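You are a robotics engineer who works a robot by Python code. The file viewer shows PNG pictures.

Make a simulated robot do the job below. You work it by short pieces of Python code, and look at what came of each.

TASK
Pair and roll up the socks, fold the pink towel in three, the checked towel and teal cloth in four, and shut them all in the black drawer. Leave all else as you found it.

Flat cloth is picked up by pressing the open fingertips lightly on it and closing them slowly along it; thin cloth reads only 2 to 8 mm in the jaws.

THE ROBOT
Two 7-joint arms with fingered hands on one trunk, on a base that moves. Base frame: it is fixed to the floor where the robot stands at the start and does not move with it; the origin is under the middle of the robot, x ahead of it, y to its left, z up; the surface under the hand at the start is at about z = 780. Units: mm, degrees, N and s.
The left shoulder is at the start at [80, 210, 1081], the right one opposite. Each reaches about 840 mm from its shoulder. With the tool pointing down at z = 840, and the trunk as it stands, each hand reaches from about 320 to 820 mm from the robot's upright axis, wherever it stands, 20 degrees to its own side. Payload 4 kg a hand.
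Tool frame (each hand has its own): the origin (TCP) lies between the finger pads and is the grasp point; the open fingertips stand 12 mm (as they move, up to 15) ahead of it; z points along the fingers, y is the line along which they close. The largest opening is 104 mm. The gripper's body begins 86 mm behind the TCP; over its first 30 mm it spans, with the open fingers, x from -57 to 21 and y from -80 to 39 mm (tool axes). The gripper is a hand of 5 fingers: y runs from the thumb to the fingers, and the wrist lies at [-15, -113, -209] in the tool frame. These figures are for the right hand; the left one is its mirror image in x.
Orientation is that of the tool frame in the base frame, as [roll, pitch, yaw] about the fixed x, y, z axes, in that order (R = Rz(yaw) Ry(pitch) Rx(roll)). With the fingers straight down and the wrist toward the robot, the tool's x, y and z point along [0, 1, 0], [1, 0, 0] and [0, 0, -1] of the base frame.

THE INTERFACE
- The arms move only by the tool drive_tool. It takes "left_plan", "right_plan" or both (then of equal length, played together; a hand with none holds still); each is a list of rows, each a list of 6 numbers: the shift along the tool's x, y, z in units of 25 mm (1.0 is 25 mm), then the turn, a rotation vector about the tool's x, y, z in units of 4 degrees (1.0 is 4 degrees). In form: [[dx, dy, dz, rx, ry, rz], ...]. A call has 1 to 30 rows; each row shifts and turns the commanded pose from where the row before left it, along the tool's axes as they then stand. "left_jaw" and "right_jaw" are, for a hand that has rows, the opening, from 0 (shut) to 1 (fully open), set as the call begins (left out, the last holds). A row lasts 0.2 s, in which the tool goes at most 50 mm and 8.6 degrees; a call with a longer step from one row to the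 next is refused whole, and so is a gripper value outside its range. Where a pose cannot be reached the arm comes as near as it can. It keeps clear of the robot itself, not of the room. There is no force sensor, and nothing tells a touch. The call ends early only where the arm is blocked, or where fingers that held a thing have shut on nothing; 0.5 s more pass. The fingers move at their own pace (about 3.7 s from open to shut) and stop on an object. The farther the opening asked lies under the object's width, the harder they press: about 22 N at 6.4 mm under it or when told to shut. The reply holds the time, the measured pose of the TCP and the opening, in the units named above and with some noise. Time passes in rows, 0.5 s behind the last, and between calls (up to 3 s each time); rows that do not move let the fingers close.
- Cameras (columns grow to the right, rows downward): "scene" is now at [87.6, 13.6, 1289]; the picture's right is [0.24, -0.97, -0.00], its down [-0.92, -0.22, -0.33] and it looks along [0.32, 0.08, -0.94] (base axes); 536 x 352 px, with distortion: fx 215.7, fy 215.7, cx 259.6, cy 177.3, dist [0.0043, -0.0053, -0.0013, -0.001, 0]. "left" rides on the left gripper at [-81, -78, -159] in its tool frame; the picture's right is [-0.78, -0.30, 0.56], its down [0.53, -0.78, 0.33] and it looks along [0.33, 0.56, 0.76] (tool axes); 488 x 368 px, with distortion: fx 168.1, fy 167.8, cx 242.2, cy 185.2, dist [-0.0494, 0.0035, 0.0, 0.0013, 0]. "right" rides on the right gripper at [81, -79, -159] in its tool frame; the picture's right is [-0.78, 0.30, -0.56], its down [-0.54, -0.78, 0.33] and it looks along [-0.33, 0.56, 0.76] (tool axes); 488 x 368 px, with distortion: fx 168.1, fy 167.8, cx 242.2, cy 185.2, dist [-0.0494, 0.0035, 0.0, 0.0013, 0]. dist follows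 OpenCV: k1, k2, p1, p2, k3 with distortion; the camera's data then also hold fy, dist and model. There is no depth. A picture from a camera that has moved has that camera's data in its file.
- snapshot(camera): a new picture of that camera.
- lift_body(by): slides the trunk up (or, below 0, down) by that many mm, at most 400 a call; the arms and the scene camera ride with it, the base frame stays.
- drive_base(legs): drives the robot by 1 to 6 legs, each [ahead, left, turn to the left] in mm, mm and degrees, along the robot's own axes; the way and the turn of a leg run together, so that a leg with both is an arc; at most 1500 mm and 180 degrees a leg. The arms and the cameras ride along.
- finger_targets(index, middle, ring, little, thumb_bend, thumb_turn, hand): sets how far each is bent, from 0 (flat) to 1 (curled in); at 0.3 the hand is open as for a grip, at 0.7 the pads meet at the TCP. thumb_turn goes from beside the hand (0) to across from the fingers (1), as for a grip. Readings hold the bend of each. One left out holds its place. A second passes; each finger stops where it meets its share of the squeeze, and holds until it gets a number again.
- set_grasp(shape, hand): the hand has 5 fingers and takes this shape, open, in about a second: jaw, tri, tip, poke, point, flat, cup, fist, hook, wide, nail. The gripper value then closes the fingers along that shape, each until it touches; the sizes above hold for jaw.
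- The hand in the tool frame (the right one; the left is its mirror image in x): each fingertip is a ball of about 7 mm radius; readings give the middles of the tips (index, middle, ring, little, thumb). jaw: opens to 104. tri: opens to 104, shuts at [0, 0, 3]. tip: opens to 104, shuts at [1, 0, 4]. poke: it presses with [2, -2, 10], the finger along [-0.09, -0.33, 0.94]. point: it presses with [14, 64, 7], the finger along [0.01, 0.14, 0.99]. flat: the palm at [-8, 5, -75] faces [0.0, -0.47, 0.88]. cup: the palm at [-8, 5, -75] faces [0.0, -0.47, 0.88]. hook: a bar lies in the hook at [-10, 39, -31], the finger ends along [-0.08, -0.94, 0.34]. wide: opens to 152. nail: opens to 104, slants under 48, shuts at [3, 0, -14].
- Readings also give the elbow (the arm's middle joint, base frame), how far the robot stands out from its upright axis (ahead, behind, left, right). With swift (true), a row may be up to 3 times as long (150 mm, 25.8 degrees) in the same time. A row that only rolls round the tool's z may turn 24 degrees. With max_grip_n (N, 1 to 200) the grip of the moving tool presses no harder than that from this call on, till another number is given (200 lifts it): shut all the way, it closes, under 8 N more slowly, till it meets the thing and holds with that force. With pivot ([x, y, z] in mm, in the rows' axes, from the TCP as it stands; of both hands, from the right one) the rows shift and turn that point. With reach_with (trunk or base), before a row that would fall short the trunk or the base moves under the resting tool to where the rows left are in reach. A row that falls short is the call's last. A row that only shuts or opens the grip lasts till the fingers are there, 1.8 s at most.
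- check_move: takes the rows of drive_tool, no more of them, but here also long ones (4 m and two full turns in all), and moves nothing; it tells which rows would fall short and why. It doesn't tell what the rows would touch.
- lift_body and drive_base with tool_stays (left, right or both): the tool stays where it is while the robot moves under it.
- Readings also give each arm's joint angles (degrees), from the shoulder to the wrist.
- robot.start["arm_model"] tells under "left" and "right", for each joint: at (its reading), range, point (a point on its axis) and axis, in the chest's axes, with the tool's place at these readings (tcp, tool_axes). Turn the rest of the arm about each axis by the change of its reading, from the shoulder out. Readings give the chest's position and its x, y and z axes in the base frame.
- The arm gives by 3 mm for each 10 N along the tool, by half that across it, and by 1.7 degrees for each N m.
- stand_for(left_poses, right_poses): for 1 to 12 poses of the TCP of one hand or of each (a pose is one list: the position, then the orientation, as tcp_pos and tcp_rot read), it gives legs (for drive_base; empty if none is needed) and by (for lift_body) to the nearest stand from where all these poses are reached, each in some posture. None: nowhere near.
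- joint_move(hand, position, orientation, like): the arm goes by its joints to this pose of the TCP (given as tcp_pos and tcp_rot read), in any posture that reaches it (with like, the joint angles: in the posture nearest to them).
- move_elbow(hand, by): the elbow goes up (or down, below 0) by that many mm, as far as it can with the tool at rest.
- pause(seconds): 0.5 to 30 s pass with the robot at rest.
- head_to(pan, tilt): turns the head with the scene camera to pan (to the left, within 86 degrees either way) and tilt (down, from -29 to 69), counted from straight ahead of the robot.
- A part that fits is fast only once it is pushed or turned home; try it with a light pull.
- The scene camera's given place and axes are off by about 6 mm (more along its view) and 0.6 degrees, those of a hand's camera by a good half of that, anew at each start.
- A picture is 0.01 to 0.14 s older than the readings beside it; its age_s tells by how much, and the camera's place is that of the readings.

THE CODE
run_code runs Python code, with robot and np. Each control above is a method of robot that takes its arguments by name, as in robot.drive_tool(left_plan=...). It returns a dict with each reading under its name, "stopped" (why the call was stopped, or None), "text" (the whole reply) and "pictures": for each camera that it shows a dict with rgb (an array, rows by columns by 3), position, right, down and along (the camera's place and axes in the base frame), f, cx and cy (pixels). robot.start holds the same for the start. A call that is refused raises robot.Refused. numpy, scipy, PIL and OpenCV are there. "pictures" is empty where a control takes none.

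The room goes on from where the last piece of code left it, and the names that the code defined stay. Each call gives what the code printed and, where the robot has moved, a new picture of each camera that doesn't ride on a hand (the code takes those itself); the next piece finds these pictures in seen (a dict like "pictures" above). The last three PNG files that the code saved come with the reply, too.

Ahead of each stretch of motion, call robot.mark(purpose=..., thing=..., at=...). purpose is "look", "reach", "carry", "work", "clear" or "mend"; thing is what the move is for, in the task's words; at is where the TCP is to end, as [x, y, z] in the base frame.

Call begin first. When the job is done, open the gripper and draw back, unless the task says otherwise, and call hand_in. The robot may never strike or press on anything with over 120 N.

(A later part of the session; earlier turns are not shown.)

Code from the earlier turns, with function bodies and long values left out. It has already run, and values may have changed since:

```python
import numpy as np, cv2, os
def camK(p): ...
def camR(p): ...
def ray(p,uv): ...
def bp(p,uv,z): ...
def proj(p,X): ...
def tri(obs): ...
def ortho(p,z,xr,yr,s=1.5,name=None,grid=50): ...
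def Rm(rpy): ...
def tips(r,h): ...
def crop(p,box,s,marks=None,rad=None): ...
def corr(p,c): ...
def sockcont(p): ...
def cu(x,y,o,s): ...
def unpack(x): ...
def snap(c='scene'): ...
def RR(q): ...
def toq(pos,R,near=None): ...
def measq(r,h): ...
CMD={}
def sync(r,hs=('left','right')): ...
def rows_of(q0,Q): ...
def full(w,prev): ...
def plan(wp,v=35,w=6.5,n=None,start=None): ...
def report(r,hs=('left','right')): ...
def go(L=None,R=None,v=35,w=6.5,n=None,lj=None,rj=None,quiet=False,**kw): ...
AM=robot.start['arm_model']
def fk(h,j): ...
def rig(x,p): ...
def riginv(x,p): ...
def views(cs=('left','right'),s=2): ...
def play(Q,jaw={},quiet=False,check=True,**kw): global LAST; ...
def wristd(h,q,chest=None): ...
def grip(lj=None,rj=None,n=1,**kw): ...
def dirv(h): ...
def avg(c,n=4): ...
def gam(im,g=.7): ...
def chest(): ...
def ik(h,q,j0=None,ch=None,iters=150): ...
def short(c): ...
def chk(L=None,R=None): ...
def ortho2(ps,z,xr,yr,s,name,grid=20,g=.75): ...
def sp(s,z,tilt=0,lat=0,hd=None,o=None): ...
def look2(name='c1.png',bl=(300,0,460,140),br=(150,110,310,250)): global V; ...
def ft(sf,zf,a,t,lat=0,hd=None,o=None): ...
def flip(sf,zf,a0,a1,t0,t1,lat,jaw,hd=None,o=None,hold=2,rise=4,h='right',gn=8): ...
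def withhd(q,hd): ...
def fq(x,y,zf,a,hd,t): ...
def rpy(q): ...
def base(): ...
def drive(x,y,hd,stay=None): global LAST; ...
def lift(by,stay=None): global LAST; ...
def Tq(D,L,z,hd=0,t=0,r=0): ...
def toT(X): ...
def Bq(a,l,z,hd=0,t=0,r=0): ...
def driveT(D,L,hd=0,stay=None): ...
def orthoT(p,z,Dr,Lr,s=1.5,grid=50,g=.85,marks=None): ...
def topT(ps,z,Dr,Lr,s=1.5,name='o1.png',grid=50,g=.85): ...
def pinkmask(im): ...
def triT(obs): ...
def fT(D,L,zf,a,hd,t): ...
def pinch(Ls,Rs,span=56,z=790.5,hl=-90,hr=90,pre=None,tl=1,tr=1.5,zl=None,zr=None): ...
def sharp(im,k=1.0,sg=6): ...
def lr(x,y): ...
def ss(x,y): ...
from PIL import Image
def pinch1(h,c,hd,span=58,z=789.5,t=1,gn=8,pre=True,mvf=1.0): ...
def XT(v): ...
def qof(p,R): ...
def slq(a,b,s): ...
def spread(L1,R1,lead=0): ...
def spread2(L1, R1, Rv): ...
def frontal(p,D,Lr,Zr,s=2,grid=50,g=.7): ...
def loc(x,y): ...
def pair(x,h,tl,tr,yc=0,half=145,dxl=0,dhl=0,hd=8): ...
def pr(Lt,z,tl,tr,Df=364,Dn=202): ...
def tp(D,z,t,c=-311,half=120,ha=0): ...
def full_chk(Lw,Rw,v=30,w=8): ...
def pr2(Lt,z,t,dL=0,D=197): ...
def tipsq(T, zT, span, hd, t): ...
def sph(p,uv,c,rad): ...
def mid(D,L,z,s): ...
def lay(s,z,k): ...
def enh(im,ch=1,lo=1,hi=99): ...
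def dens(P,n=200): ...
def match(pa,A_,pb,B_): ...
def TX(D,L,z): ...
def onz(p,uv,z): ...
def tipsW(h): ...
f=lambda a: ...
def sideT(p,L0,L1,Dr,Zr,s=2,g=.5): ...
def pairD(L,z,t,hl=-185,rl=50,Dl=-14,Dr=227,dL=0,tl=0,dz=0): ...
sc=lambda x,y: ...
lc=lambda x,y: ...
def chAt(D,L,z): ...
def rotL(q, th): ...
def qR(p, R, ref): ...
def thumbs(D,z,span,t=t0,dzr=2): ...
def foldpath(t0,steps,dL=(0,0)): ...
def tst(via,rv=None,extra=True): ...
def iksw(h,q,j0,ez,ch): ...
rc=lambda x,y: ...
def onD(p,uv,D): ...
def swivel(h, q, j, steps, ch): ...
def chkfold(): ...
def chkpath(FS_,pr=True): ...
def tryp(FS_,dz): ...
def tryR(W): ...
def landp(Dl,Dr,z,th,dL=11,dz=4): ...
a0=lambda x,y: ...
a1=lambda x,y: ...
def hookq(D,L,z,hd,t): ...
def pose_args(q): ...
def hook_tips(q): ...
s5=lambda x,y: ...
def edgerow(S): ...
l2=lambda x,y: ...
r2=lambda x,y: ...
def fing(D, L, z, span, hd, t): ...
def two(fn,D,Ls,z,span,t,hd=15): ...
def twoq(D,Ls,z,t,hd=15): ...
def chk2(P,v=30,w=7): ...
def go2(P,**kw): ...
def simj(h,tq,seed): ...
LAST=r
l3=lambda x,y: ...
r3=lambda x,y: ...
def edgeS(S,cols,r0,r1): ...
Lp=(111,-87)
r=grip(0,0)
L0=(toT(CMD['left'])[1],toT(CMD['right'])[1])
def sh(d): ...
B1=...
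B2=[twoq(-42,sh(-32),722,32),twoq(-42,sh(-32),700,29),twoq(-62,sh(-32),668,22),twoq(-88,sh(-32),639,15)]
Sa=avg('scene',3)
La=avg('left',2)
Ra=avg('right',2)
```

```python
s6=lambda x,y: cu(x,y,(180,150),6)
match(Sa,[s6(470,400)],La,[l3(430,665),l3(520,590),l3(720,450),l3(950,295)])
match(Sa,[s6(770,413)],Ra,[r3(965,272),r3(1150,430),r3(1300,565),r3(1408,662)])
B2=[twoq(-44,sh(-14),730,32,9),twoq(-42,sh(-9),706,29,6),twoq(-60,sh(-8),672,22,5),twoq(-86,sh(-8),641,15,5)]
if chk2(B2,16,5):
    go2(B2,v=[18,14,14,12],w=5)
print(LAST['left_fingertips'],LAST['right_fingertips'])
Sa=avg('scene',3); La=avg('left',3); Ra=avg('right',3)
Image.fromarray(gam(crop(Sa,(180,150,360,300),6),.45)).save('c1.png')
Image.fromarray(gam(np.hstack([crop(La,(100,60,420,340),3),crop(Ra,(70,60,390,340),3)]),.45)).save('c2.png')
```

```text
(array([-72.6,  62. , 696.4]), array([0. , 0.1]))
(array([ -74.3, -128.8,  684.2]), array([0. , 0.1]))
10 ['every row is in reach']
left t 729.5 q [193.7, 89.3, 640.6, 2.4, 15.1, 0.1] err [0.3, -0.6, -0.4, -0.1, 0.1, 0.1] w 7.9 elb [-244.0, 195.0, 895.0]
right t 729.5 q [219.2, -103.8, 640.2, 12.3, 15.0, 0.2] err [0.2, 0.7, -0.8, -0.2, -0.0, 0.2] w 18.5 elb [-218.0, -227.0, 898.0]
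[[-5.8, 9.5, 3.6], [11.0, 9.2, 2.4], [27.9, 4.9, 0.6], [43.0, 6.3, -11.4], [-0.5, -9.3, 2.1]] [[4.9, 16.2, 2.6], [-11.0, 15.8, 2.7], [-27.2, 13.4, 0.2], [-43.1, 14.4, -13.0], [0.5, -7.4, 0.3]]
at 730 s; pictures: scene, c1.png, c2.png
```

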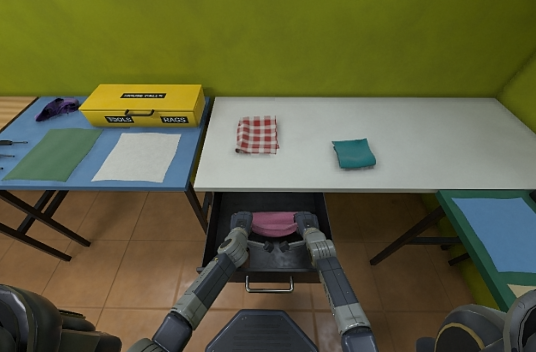

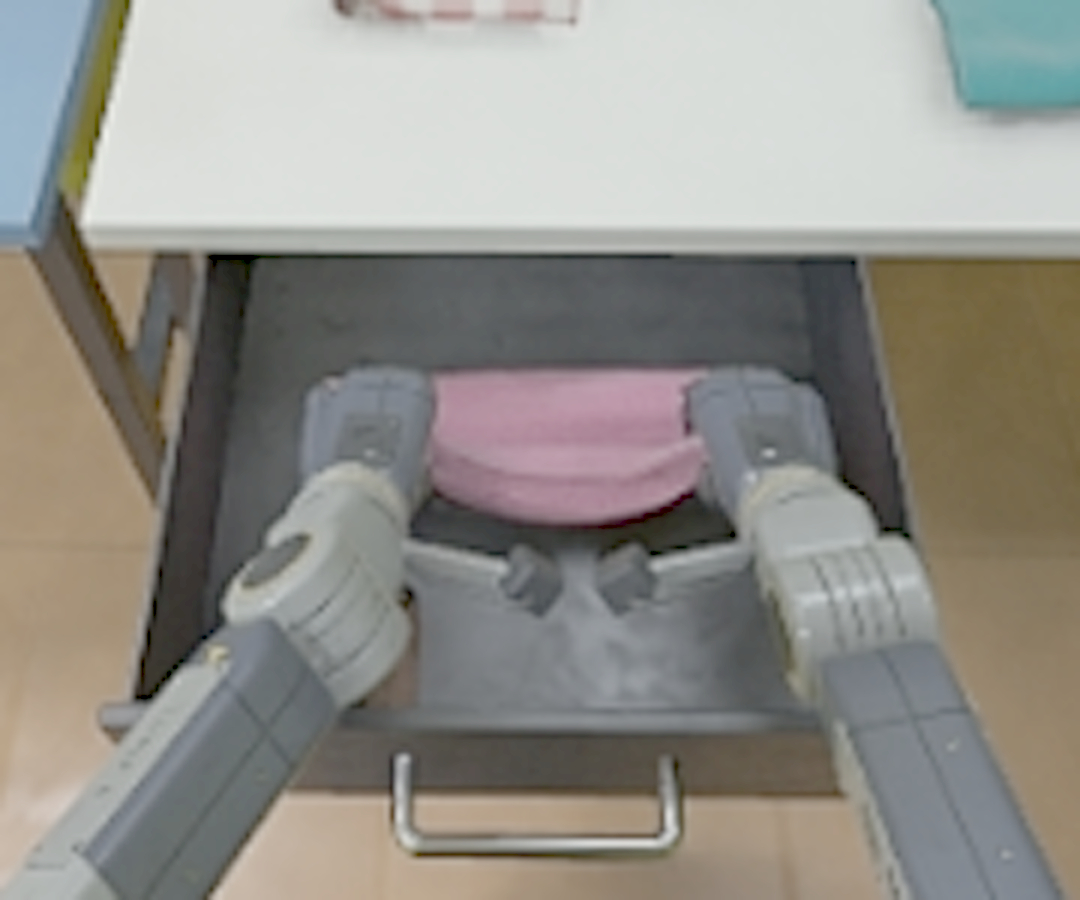

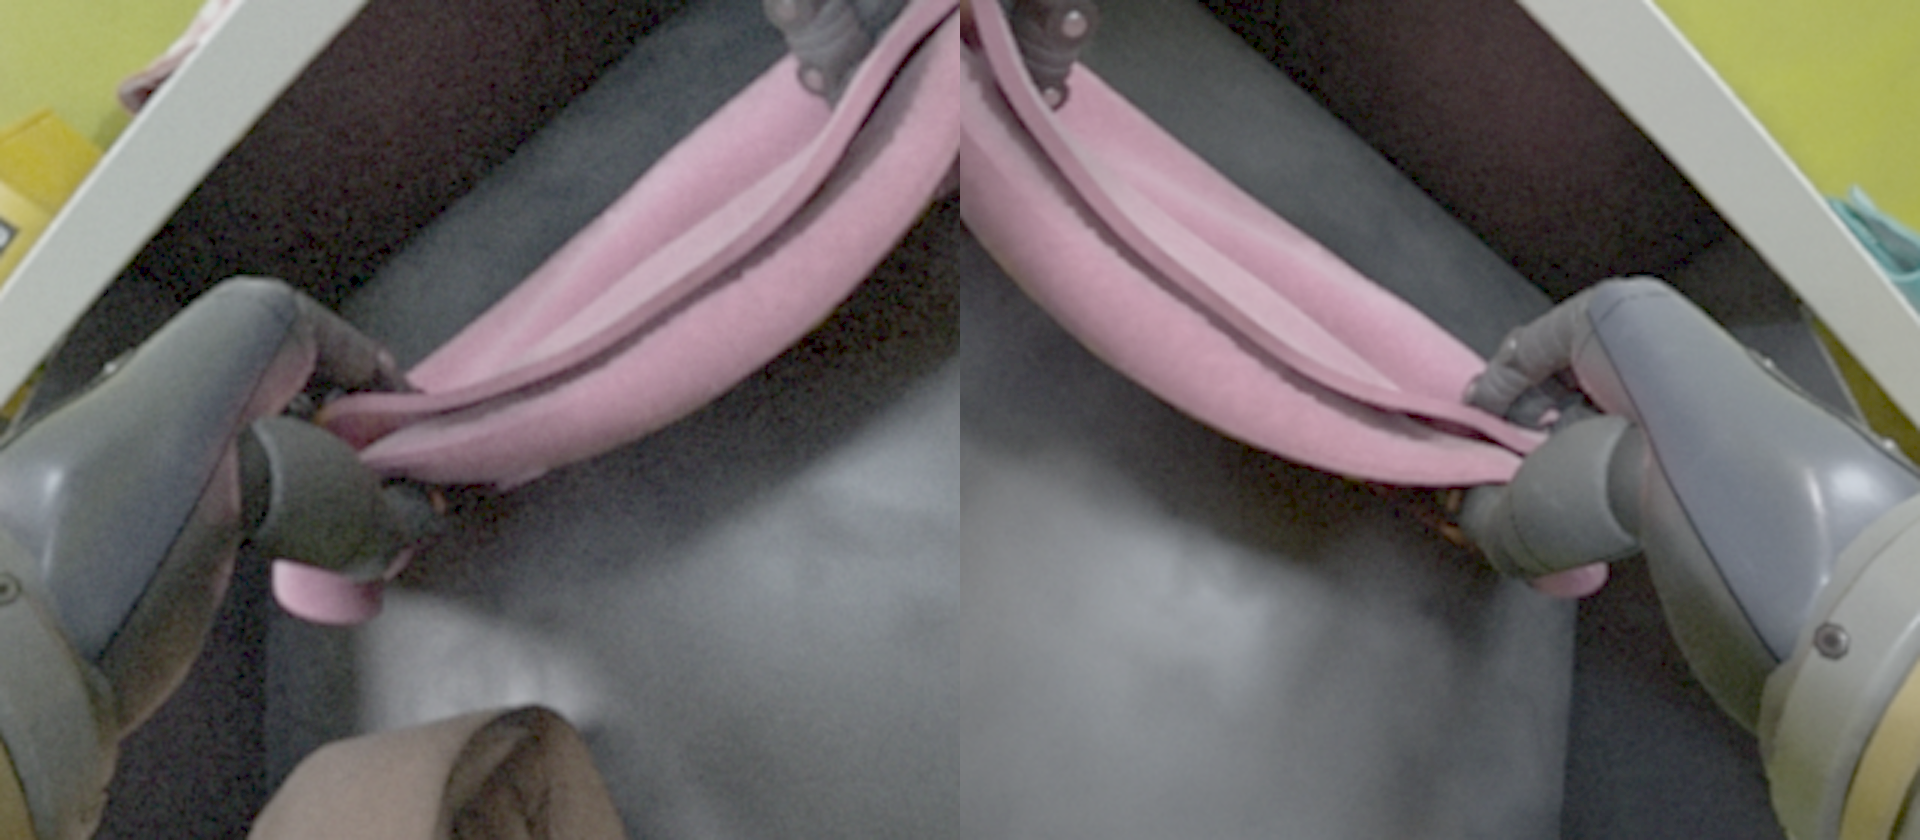

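```python
Lq=(toT(CMD['left'])[1]-1,toT(CMD['right'])[1]+1)
go2([two(fing,-76,Lq,633,24,10,5)],n=3,quiet=True)
P=[two(fing,-50,Lq,631.5,50,5.5,5),two(fing,-22,Lq,631.5,76,3.5,5),two(fing,5,Lq,631.5,102,3,5)]
go2(P,n=14,lj=88/104,rj=88/104)
for h in ('left','right'): print([np.r_[toT(x),x[2]].round().tolist() for x in tipsW(h)])
Sa=avg('scene',3); La=avg('left',3); Ra=avg('right',3)
Image.fromarray(gam(crop(Sa,(180,150,360,300),6),.45)).save('c1.png')
Image.fromarray(gam(np.hstack([crop(La,(100,60,420,340),3),crop(Ra,(70,60,390,340),3)]),.42)).save('c2.png')
```

```text
left hand would fall short: row 12, 13, 14 (row 12: joint 1 at its end (1 is at the shoulder); short by 5.0 mm and 0.0 degrees; another posture of the arm reaches the last pose; with reach_with the robot looks for a place from which the rows are in reach)
left fingertips at the last pose, as now bent (base frame): [[244.0, 92.0, 629.0], [243.0, 109.0, 630.0], [237.0, 126.0, 632.0], [238.0, 141.0, 645.0], [224.0, 96.0, 630.0]]
right fingertips at the last pose, as now bent (base frame): [[274.0, -93.0, 630.0], [277.0, -110.0, 630.0], [278.0, -127.0, 633.0], [283.0, -141.0, 645.0], [253.0, -103.0, 632.0]]
Traceback (most recent call last):
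  File "code256", line 4, in <module>
    go2(P,n=14,lj=88/104,rj=88/104)
    ~~~^^^^^^^^^^^^^^^^^^^^^^^^^^^^
  File "code243", line 9, in go2
    def go2(P,**kw): return go(L=[p[0] for p in P],R=[p[1] for p in P],**kw)
                            ~~^^^^^^^^^^^^^^^^^^^^^^^^^^^^^^^^^^^^^^^^^^^^^^
  File "code7", line 70, in go
    return play(plan(wp,v,w,n),jaw,quiet,**kw)
  File "code9", line 9, in play
    if 'fall short' in c['text']: print(c['text']); raise RuntimeError('would fall short')
                                                    ^^^^^^^^^^^^^^^^^^^^^^^^^^^^^^^^^^^^^^
RuntimeError: would fall short
at 731 s; pictures: scene
```

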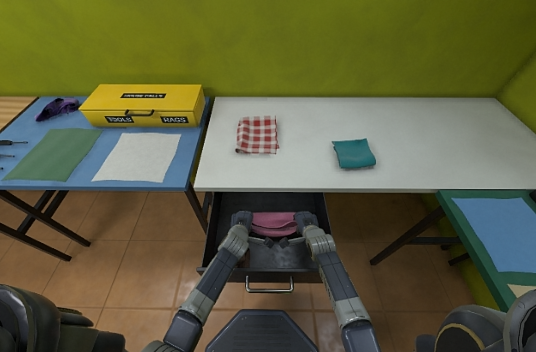

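```python
print(LAST['left_joint angles'],LAST['right_joint angles'],np.r_[toT(np.array(LAST['left_elbow'])),LAST['left_elbow'][2]].round())
ch=chest()
for o in swivel('left',CMD['left'],LAST['left_joint angles'],-24,ch)[::4]: print(o)
for o in swivel('left',CMD['left'],LAST['left_joint angles'],12,ch)[::4]: print(o)
def chkn(P,n):
    Q=plan({'left':[p[0] for p in P],'right':[p[1] for p in P]},30,7,n); c=robot.check_move(**{h+'_plan':rows_of(CMD[h],Q[h]) for h in Q}); print([x[:160] for x in c['text'].split('\n') if 'fingertips' not in x]); return 'fall short' not in c['text']
for hdl in (5,9,13):
    P=[(fing(D,Lq[0]-k*(hdl-5)*.5,631.5,s_,-5-(hdl-5)*k,t_),fing(D,Lq[1],631.5,s_,5,t_)) for D,s_,t_,k in [(-50,50,5.5,.33),(-22,76,3.5,.66),(5,102,3,1)]]
    chkn(P,14)
```

```text
[90.4, -5.2, -110.1, 70.1, -30.6, -28.4, 34.1] [17.2, -3.0, -25.0, 74.4, -6.4, -24.8, 6.9] [-507.  234.  896.]
(array([  88.,   -6., -106.,   70.,  -30.,  -28.,   32.]), array([-509.,  227.,  897.]))
(array([ 83., -12., -92.,  70., -29., -25.,  21.]), array([-517.,  196.,  902.]))
(array([ 84., -19., -83.,  70., -24., -22.,   5.]), array([-520.,  158.,  912.]))
(array([ 87., -25., -77.,  70., -18., -20., -11.]), array([-516.,  125.,  925.]))
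(array([ 90., -30., -72.,  70., -10., -18., -28.]), array([-509.,   98.,  939.]))
(array([ 93., -35., -67.,  70.,  -1., -18., -44.]), array([-498.,   75.,  954.]))
(array([  94.,   -5., -114.,   70.,  -31.,  -28.,   35.]), array([-506.,  235.,  896.]))
(array([ 106.,   -3., -129.,   70.,  -31.,  -29.,   38.]), array([-502.,  245.,  895.]))
(array([ 120.,   -3., -144.,   70.,  -31.,  -30.,   40.]), array([-500.,  250.,  895.]))
['left hand would fall short: row 12, 13, 14 (row 12: joint 1 at its end (1 is at the shoulder); short by 4.0 mm and 0.0 degrees; another posture of the arm reach']
['left hand would fall short: row 11, 12, 13, 14 (row 11: joint 1 at its end (1 is at the shoulder); short by 4.0 mm and 0.0 degrees; another posture of the arm r']
['left hand would fall short: row 10, 11, 12, 13, 14 (row 10: joint 1 at its end (1 is at the shoulder); short by 3.0 mm and 0.0 degrees; another posture of the a']
at 731 s; pictures: scene
```

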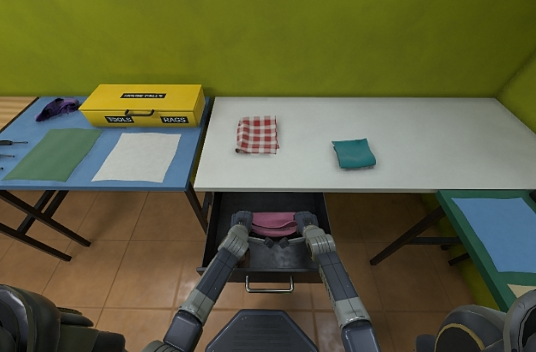

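```python
print(CMD)
report(LAST) if 'report' in globals() else None
```

```text
{'left': array([191.04945776,  89.7039677 , 634.363049  ,   2.5       ,
        10.        ,   0.        ]), 'right': array([ 216.6621498 , -104.84374318,  634.363049  ,   12.5       ,
         10.        ,    0.        ])}
left t 731.0 q [192.0, 88.7, 635.3, 2.4, 10.0, -0.1] err [1.0, -1.0, 0.9, -0.1, -0.0, -0.1] w 7.9 elb [-241.0, 166.0, 896.0]
right t 731.0 q [216.6, -104.6, 634.3, 12.4, 9.9, 0.3] err [-0.1, 0.2, -0.1, -0.1, -0.1, 0.3] w 18.5 elb [-206.0, -230.0, 897.0]
at 731 s; pictures: none, as the robot has not moved
```

```python
p=snap('scene'); Image.fromarray(gam(p['rgb'],.85)).resize((1340,880),Image.LANCZOS).save('s.png')
V=views()
print(Lq, LAST['left_joint angles'],LAST['right_joint angles'])
P=[two(fing,-50,Lq,631.5,50,7,5),two(fing,-32,Lq,631.5,72,6,5),two(fing,-14,Lq,631.5,92,6,5)]
chkn(P,12)
```

```text
(np.float64(101.0302773660315), np.float64(-93.03027736603148)) [90.4, -5.2, -110.1, 70.1, -30.6, -28.4, 34.1] [17.2, -3.0, -25.0, 74.4, -6.4, -24.8, 6.9]
['every row is in reach']
at 731 s; pictures: scene, s.png, hands.png
```

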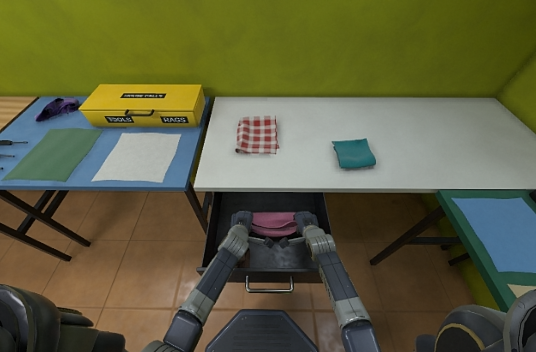

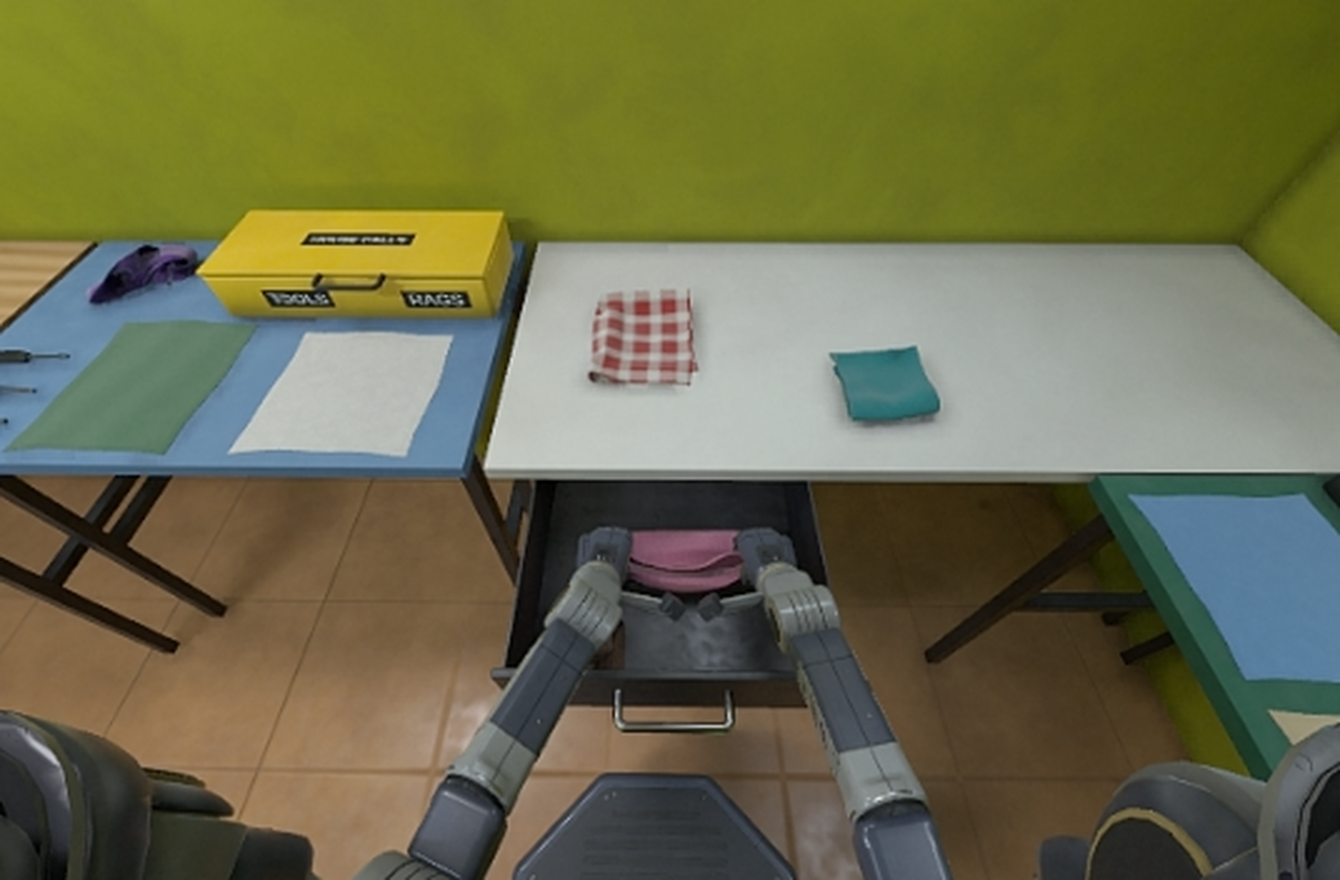

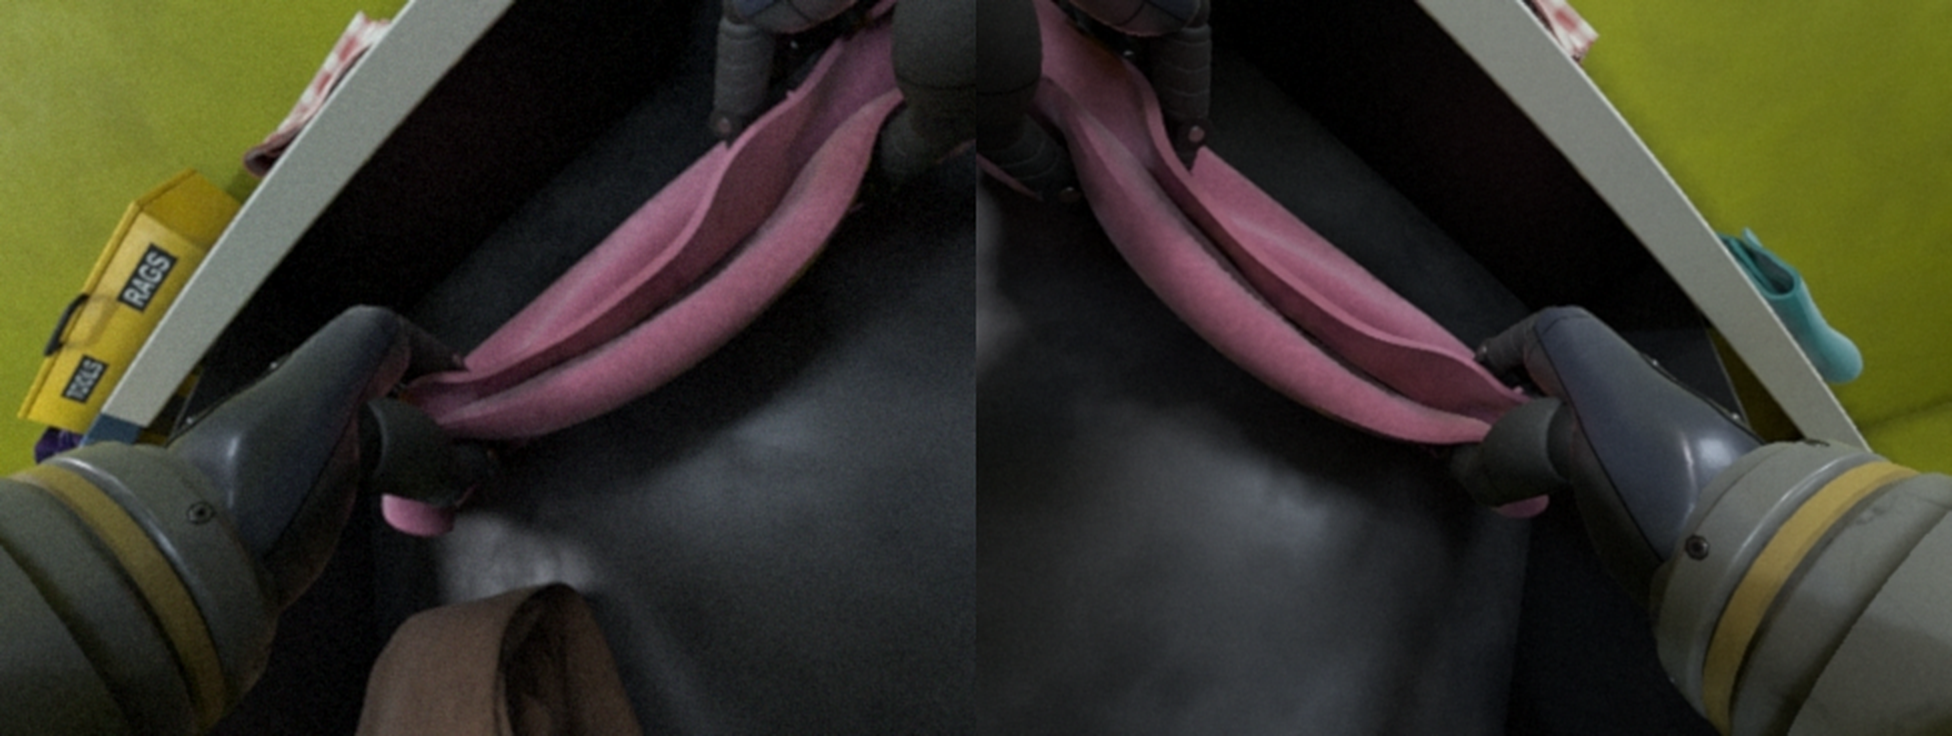

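```python
P=[two(fing,-50,Lq,631.5,50,7,5),two(fing,-32,Lq,631.5,72,6,5),two(fing,-14,Lq,631.5,92,6,5)]
robot.mark(purpose='carry',thing='pink towel',at=P[-1][1][:3].tolist())
go2(P,n=12,lj=78/104,rj=78/104)
for h in ('left','right'): print(h,[np.r_[toT(x),x[2]].round().tolist() for x in tipsW(h)], LAST[h+'_joint angles'])
V=views()
p=snap('scene'); Image.fromarray(gam(p['rgb'][170:310,180:360],.7)).resize((1080,840),Image.LANCZOS).save('s.png')
```

```text
left t 734.3 q [219.1, 95.4, 630.6, 2.6, 6.1, 0.1] err [0.2, -0.9, 0.4, 0.1, 0.1, 0.1] w 59.4 elb [-205.0, 84.0, 915.0]
right t 734.3 q [245.8, -103.9, 630.4, 12.4, 6.3, 0.2] err [0.6, 0.1, 0.2, -0.1, 0.3, 0.2] w 79.2 elb [-163.0, -238.0, 895.0]
left [[-24.0, 95.0, 630.0], [-21.0, 111.0, 631.0], [-24.0, 129.0, 635.0], [-24.0, 143.0, 647.0], [-96.0, 107.0, 623.0]] [104.2, -21.2, -100.2, 64.1, -22.7, -26.3, 0.3]
right [[-14.0, -87.0, 631.0], [-12.0, -104.0, 632.0], [-12.0, -121.0, 635.0], [-12.0, -136.0, 649.0], [-106.0, -101.0, 622.0]] [15.6, 5.1, -26.5, 68.4, -4.4, -29.9, 9.7]
at 734 s; pictures: scene, hands.png, s.png
```

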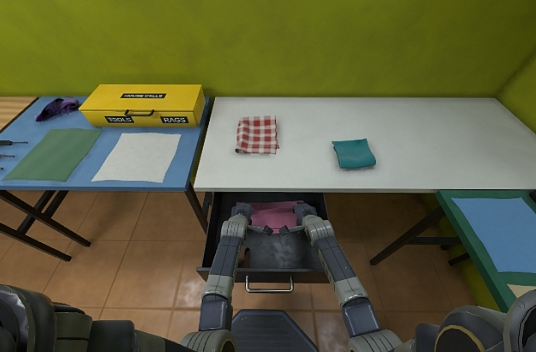

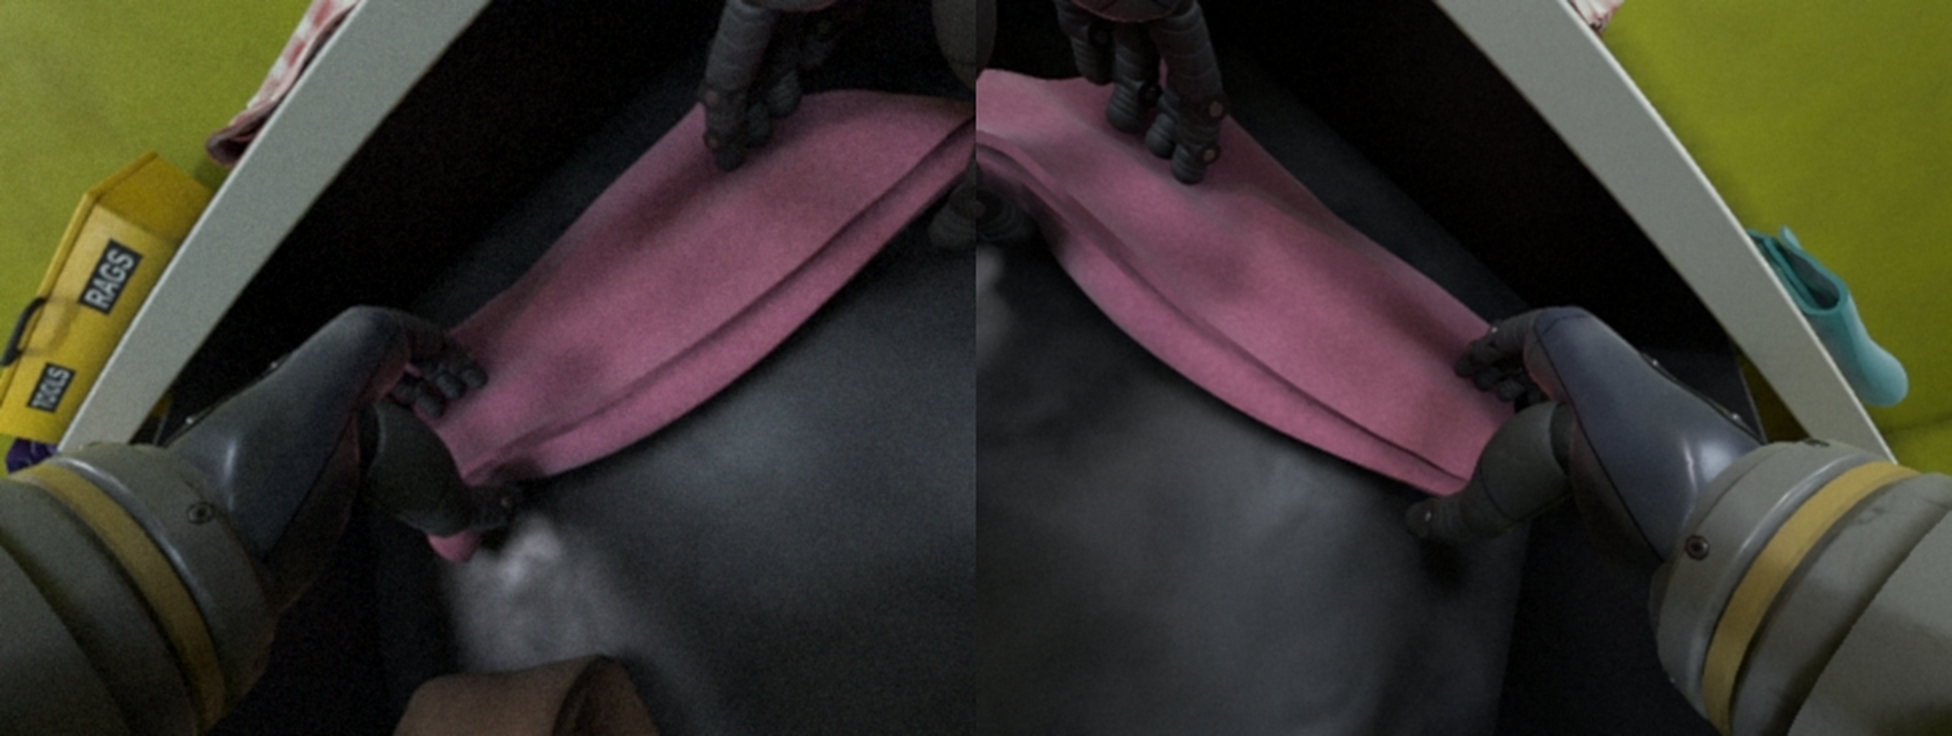

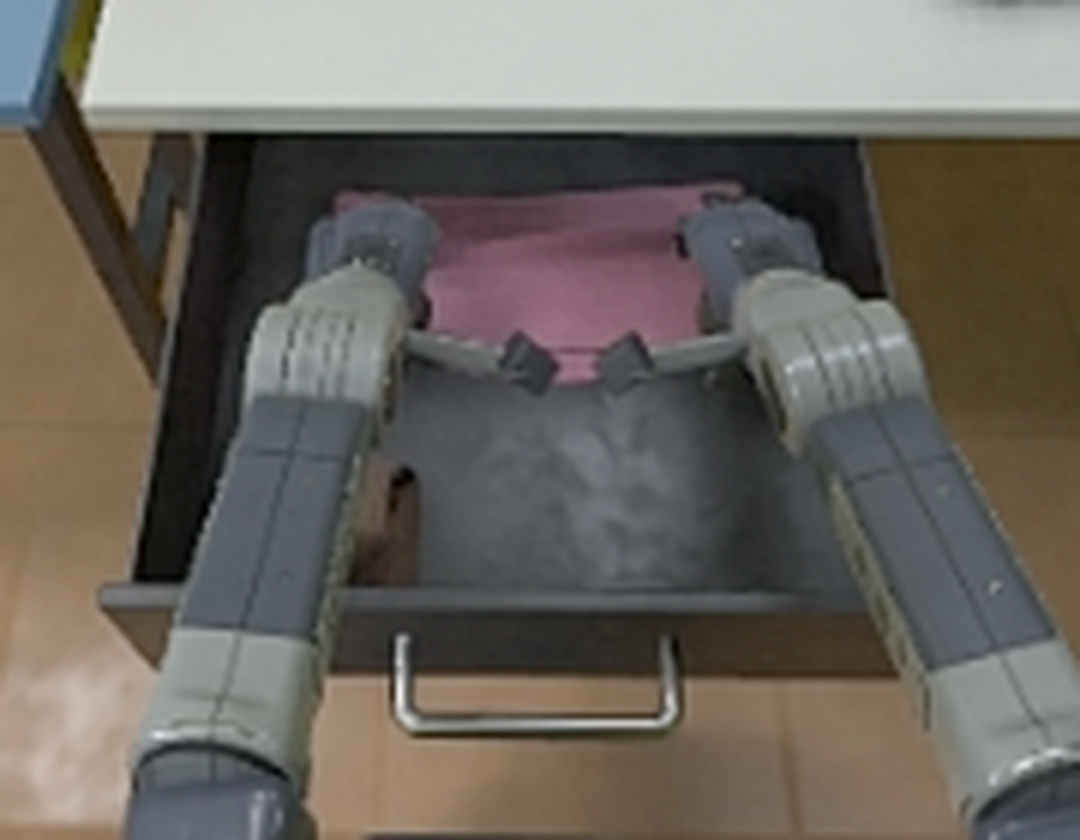

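```python
p=avg('scene') if 'avg' in globals() else snap('scene')
pl=avg('left'); pr=avg('right')
topT([p,pl,pr],628,(-280,140),(-200,240),s=1.45,g=.6)
Image.fromarray(np.hstack([cv2.resize(gam(pl['rgb'][150:310,170:330],.55),(800,800),interpolation=cv2.INTER_CUBIC),cv2.resize(gam(pr['rgb'][20:180,0:160],.55),(800,800),interpolation=cv2.INTER_CUBIC)])).save('c.png')
r=robot.snapshot(camera='left'); print(r['left_width'] if 'left_width' in r else r.keys())
```

```text
dict_keys(['stopped', 'text', 'taken', 'pictures'])
at 734 s; pictures: o1.png, c.png
```

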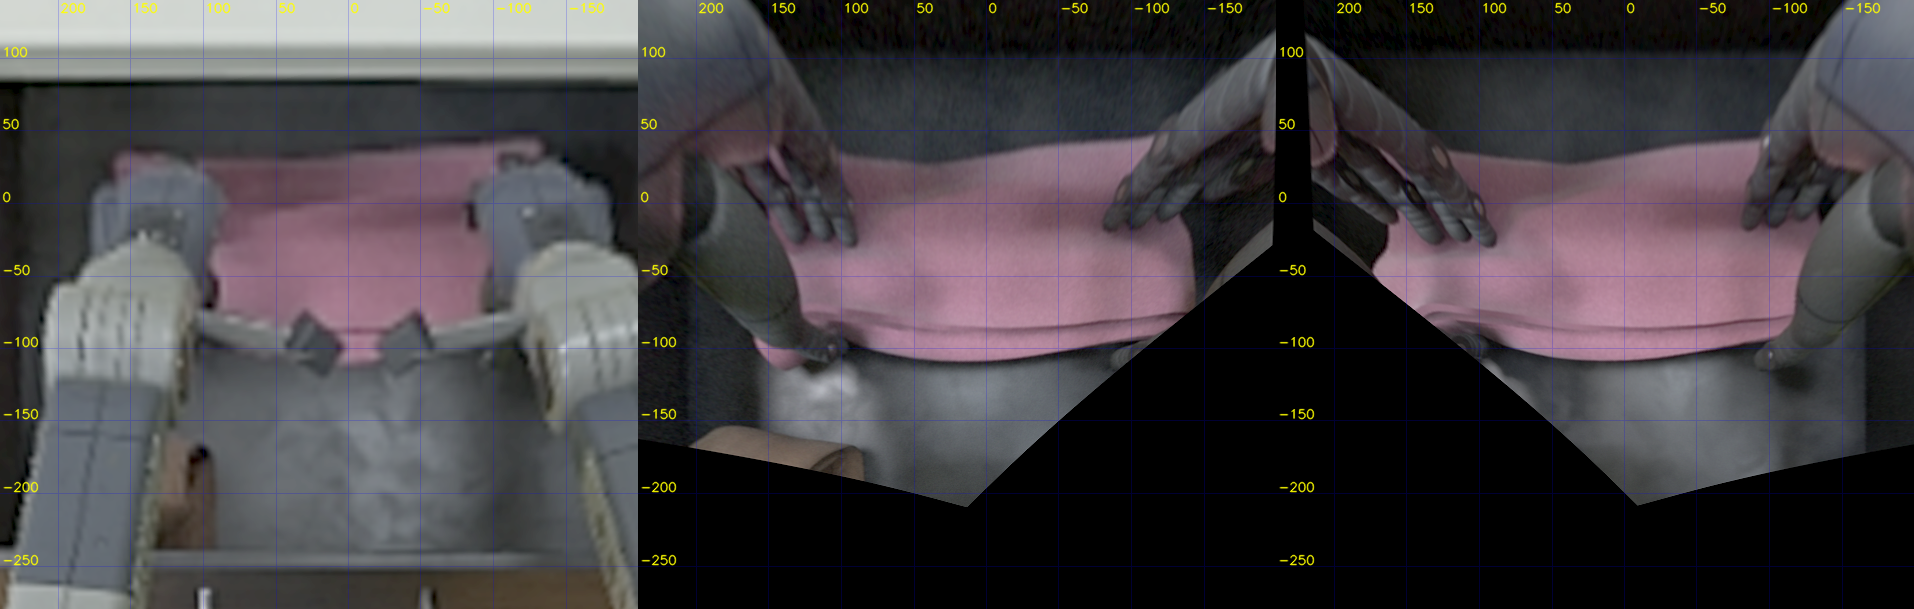

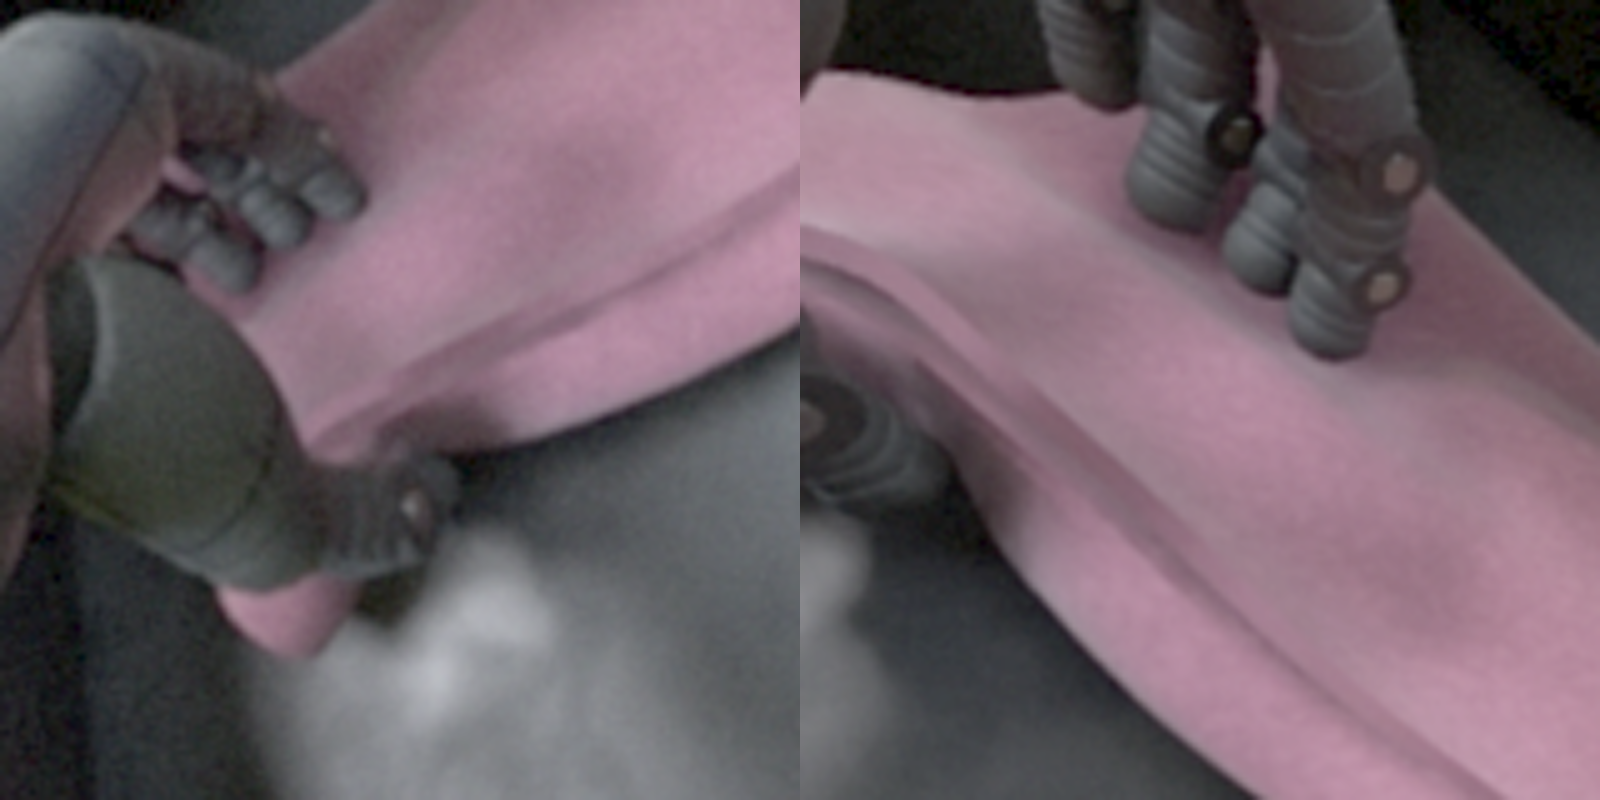

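```python
print(LAST['text'][:2500])
for hdv,t in [(5,6),(10,6),(5,9)]:
    P=[(fing(28,Lq[0],631.5,92,-hdv,t),fing(28,Lq[1],631.5,92,5,t))]
    Q=plan({'left':[p[0] for p in P],'right':[p[1] for p in P]},30,7,8); c=robot.check_move(**{h+'_plan':rows_of(CMD[h],Q[h]) for h in Q}); print(hdv,t,c['text'][:700])
print(AM['left'])
```

```text
t: 734.3
left_tcp_pos: [219.1, 95.4, 630.6]
left_tcp_rot: [173.9, -0.1, 92.6]
left_width: 59.4
left_shape: jaw
left_bend: [0.47, 0.46, 0.51, 0.51, 0.49, 0.99]
left_fingertips: [[-5.6, 36.3, 4.7], [10.6, 38.2, 3.6], [27.7, 33.6, -0.3], [41.9, 34.1, -12.4], [-0.7, -36.9, 3.5]]
left_joint angles: [104.2, -21.2, -100.2, 64.1, -22.7, -26.3, 0.3]
left_elbow: [-205.0, 84.0, 915.0]
right_tcp_pos: [245.8, -103.9, 630.4]
right_tcp_rot: [173.7, -0.2, 102.4]
right_width: 79.2
right_shape: jaw
right_bend: [0.4, 0.4, 0.4, 0.41, 0.39, 0.99]
right_fingertips: [[6.5, 45.9, 4.2], [-11.0, 46.8, 3.8], [-27.9, 45.7, 0.0], [-43.3, 45.8, -13.8], [-0.4, -47.0, 3.2]]
right_joint angles: [15.6, 5.1, -26.5, 68.4, -4.4, -29.9, 9.7]
right_elbow: [-163.0, -238.0, 895.0]
left joints allow a turn about the tool's z of: [0.0, -10.0]
right joints allow a turn about the tool's z of: [0.0, 0.0]
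trunk travel left (down, up): [-571.0, 269.0]
robot x, y, heading: [-276.1, -24.9, 7.4]
stands out: [580.0, 270.0, 290.0, 290.0]
chest position: [-275.6, -29.8, 1195.6]
chest axes: [[0.9916, 0.1294, -0.0016], [-0.1294, 0.9916, 0.0004], [0.0016, -0.0002, 1.0]]
head pan, tilt: [-0.1, 52.0]
5 6 left hand would fall short: row 3, 4, 5, 6, 7, 8 (row 3: joint 1 at its end (1 is at the shoulder); short by 5.0 mm and 0.0 degrees; another posture of the arm reaches the last pose; with reach_with the robot looks for a place from which the rows are in reach)
left fingertips at the last pose, as now bent (base frame): [[298.0, 97.0, 630.0], [299.0, 114.0, 630.0], [293.0, 131.0, 634.0], [292.0, 145.0, 646.0], [225.0, 99.0, 623.0]]
right fingertips at the last pose, as now bent (base frame): [[331.0, -83.0, 631.0], [335.0, -100.0, 631.0], [338.0, -116.0, 635.0], [340.0, -131.0, 649.0], [242.0, -109.0, 622.0]]
10 6 left hand would fall short: row 2, 3, 4, 5, 6, 7, 8 (row 2: joint 1 at its end (1 is at the shoulder); short by 3.0 mm and 0.0 degrees; another posture of the arm reaches the last pose; with reach_with the robot looks for a place from which the rows are in reach)
left fingertips at the last pose, as now bent (base frame): [[297.0, 97.0, 630.0], [300.0, 114.0, 630.0], [295.0, 132.0, 634.0], [295.0, 146.0, 646.0], [225.0, 106.0, 623.0]]
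right fingertips at the last pose, as now bent (base frame): [[331.0, -83.0, 631.0], [335.0, -100.0, 631.0], [338.0, -116.0, 635.0], [340.0, -131.0, 649.0], [242.0, -109.0, 622.0]]
5 9 left hand would fall short: row 3, 4, 5, 6, 7, 8 (row 3: joint 1 at its end (1 is at the shoulder); short by 6.0 mm and 0.0 degrees; another posture of the arm reaches the last pose; with reach_with the robot looks for a place from which the rows are in reach)
left fingertips at the last pose, as now bent (base frame): [[298.0, 97.0, 629.0], [299.0, 114.0, 630.0], [293.0, 131.0, 633.0], [291.0, 145.0, 645.0], [225.0, 99.0, 619.0]]
right fingertips at the last pose, as now bent (base frame): [[331.0, -83.0, 631.0], [335.0, -100.0, 631.0], [338.0, -116.0, 634.0], [339.0, -132.0, 648.0], [243.0, -109.0, 617.0]]
{'at': [8.82, 34.39, -3.3, 102.49, 5.18, -99.81, -2.85], 'range': [[-107.0, 107.0], [-66.0, 124.0], [-147.0, 147.0], [2.0, 147.0], [-164.0, 164.0], [-115.0, 115.0], [-172.0, 172.0]], 'point': [[76.9, 209.7, 70.4], [77.1, 209.7, 0.4], [127.6, 217.5, -73.8], [228.8, 234.4, -258.1], [279.7, 237.1, -174.3], [418.6, 247.0, -25.2], [460.9, 247.1, -80.9]], 'axis': [[-0.0027, -0.0003, 1.0], [0.1533, -0.9882, 0.0001], [-0.5604, -0.0868, 0.8237], [0.1062, -0.9938, -0.0325], [-0.6808, -0.0489, -0.7308], [0.0403, -0.9988, 0.0292], [-0.6046, -0.0011, 0.7965]], 'slides': [False, False, False, False, False, False, False], 'tcp': [532.8, 232.3, -234.0], 'tool_axes': [[-0.0008, 1.0, 0.0008], [1.0, 0.0008, 0.0035], [0.0035, 0.0008, -1.0]]}
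at 734 s; pictures: scene
```

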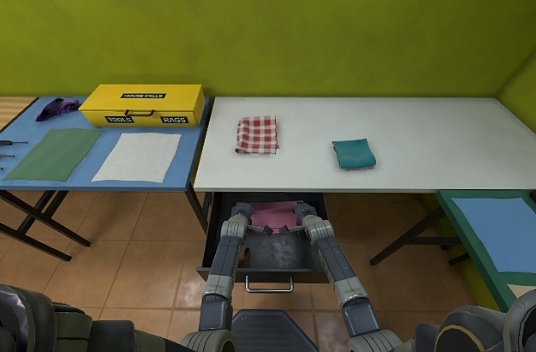

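```python
tgt=two(fing,30,Lq,631.5,92,5,5)
robot.mark(purpose='carry',thing='pink towel',at=tgt[1][:3].tolist())
keep={h:CMD[h].copy() for h in CMD}
r=lift(-50,'both')
print(r['left_joint angles'],r['right_joint angles'])
for h in ('left','right'): print(h,[np.r_[toT(x),x[2]].round().tolist() for x in tipsW(h)])
chkn([tgt],6)
V=views()
```

```text
chest z 1145.9
left t 735.7 q [218.8, 94.9, 631.0, 2.6, 6.1, 0.1] err [0.0, 0.0, 0.0, 0.0, 0.0, 0.0] w 58.1 elb [-216.0, 84.0, 864.0]
right t 735.7 q [246.0, -104.1, 630.3, 12.4, 6.2, 0.2] err [0.0, 0.0, 0.0, 0.0, 0.0, 0.0] w 79.2 elb [-171.0, -236.0, 845.0]
[98.5, -20.7, -99.0, 75.3, -21.4, -36.2, 0.7] [15.8, 3.6, -25.5, 79.3, -3.0, -39.5, 6.9]
left [[-24.0, 95.0, 630.0], [-21.0, 111.0, 631.0], [-27.0, 129.0, 635.0], [-25.0, 142.0, 647.0], [-96.0, 106.0, 624.0]]
right [[-14.0, -87.0, 631.0], [-11.0, -104.0, 632.0], [-12.0, -121.0, 635.0], [-12.0, -137.0, 649.0], [-105.0, -102.0, 622.0]]
['left hand would fall short: row 4, 5, 6 (row 4: joint 1 at its end (1 is at the shoulder); short by 8.0 mm and 0.0 degrees; another posture of the arm reaches t']
at 736 s; pictures: scene, hands.png
```

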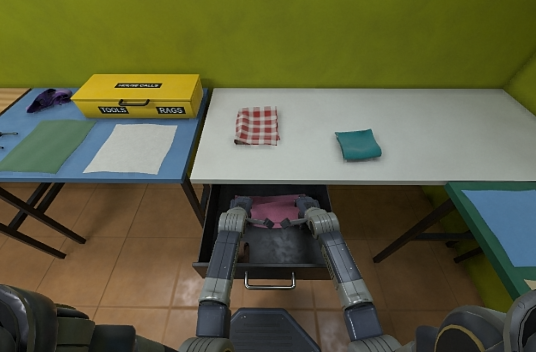

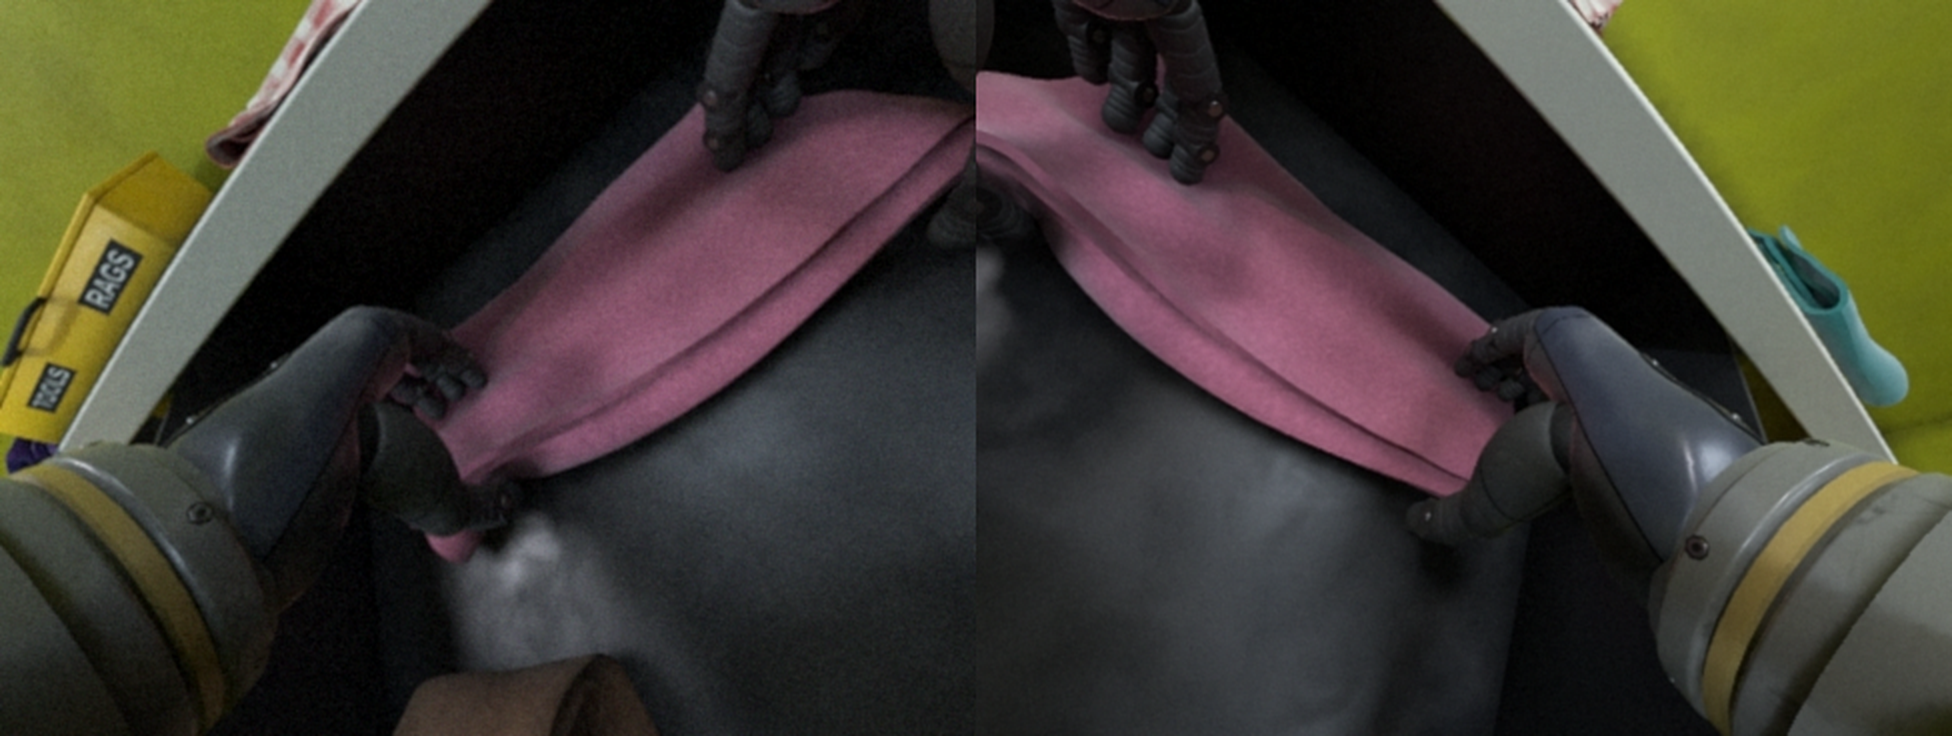

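```python
for D in (24,20,16,12):
    tgt=two(fing,D,Lq,631.5,118,4,5)
    if chkn([tgt],9): break
print(D)
robot.mark(purpose='carry',thing='pink towel',at=tgt[1][:3].tolist())
go2([tgt],n=9,lj=1.0,rj=1.0,max_grip_n=200)
for h in ('left','right'): print(h,[np.r_[toT(x),x[2]].round().tolist() for x in tipsW(h)], LAST[h+'_joint angles'])
p=avg('scene'); pl=avg('left'); pr=avg('right')
topT([p,pl,pr],628,(-280,140),(-200,240),s=1.45,g=.6)
V=views()
```

```text
['left hand would fall short: row 8, 9 (row 8: joint 1 at its end (1 is at the shoulder); short by 5.0 mm and 0.0 degrees; another posture of the arm reaches the ']
['left hand would fall short: row 9 (row 9: joint 1 at its end (1 is at the shoulder); short by 5.0 mm and 0.0 degrees; another posture of the arm reaches the las']
['every row is in reach']
16
left t 738.1 q [235.7, 99.9, 630.5, 2.6, 4.0, 0.0] err [0.1, 0.2, -0.4, 0.1, 0.0, 0.0] w 101.3 elb [-178.0, 31.0, 895.0]
right t 738.1 q [262.5, -103.4, 630.5, 12.4, 4.1, 0.0] err [0.2, -0.5, -0.4, -0.1, 0.1, 0.0] w 96.7 elb [-146.0, -239.0, 846.0]
left [[16.0, 95.0, 633.0], [17.0, 112.0, 631.0], [19.0, 129.0, 635.0], [13.0, 144.0, 651.0], [-102.0, 110.0, 624.0]] [106.3, -33.2, -90.2, 71.6, -22.3, -34.8, -18.3]
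right [[15.0, -87.0, 631.0], [17.0, -104.0, 631.0], [18.0, -122.0, 635.0], [16.0, -137.0, 654.0], [-101.0, -104.0, 625.0]] [14.7, 8.5, -25.9, 75.8, -1.8, -42.6, 8.2]
at 744 s; pictures: scene, o1.png, hands.png
```

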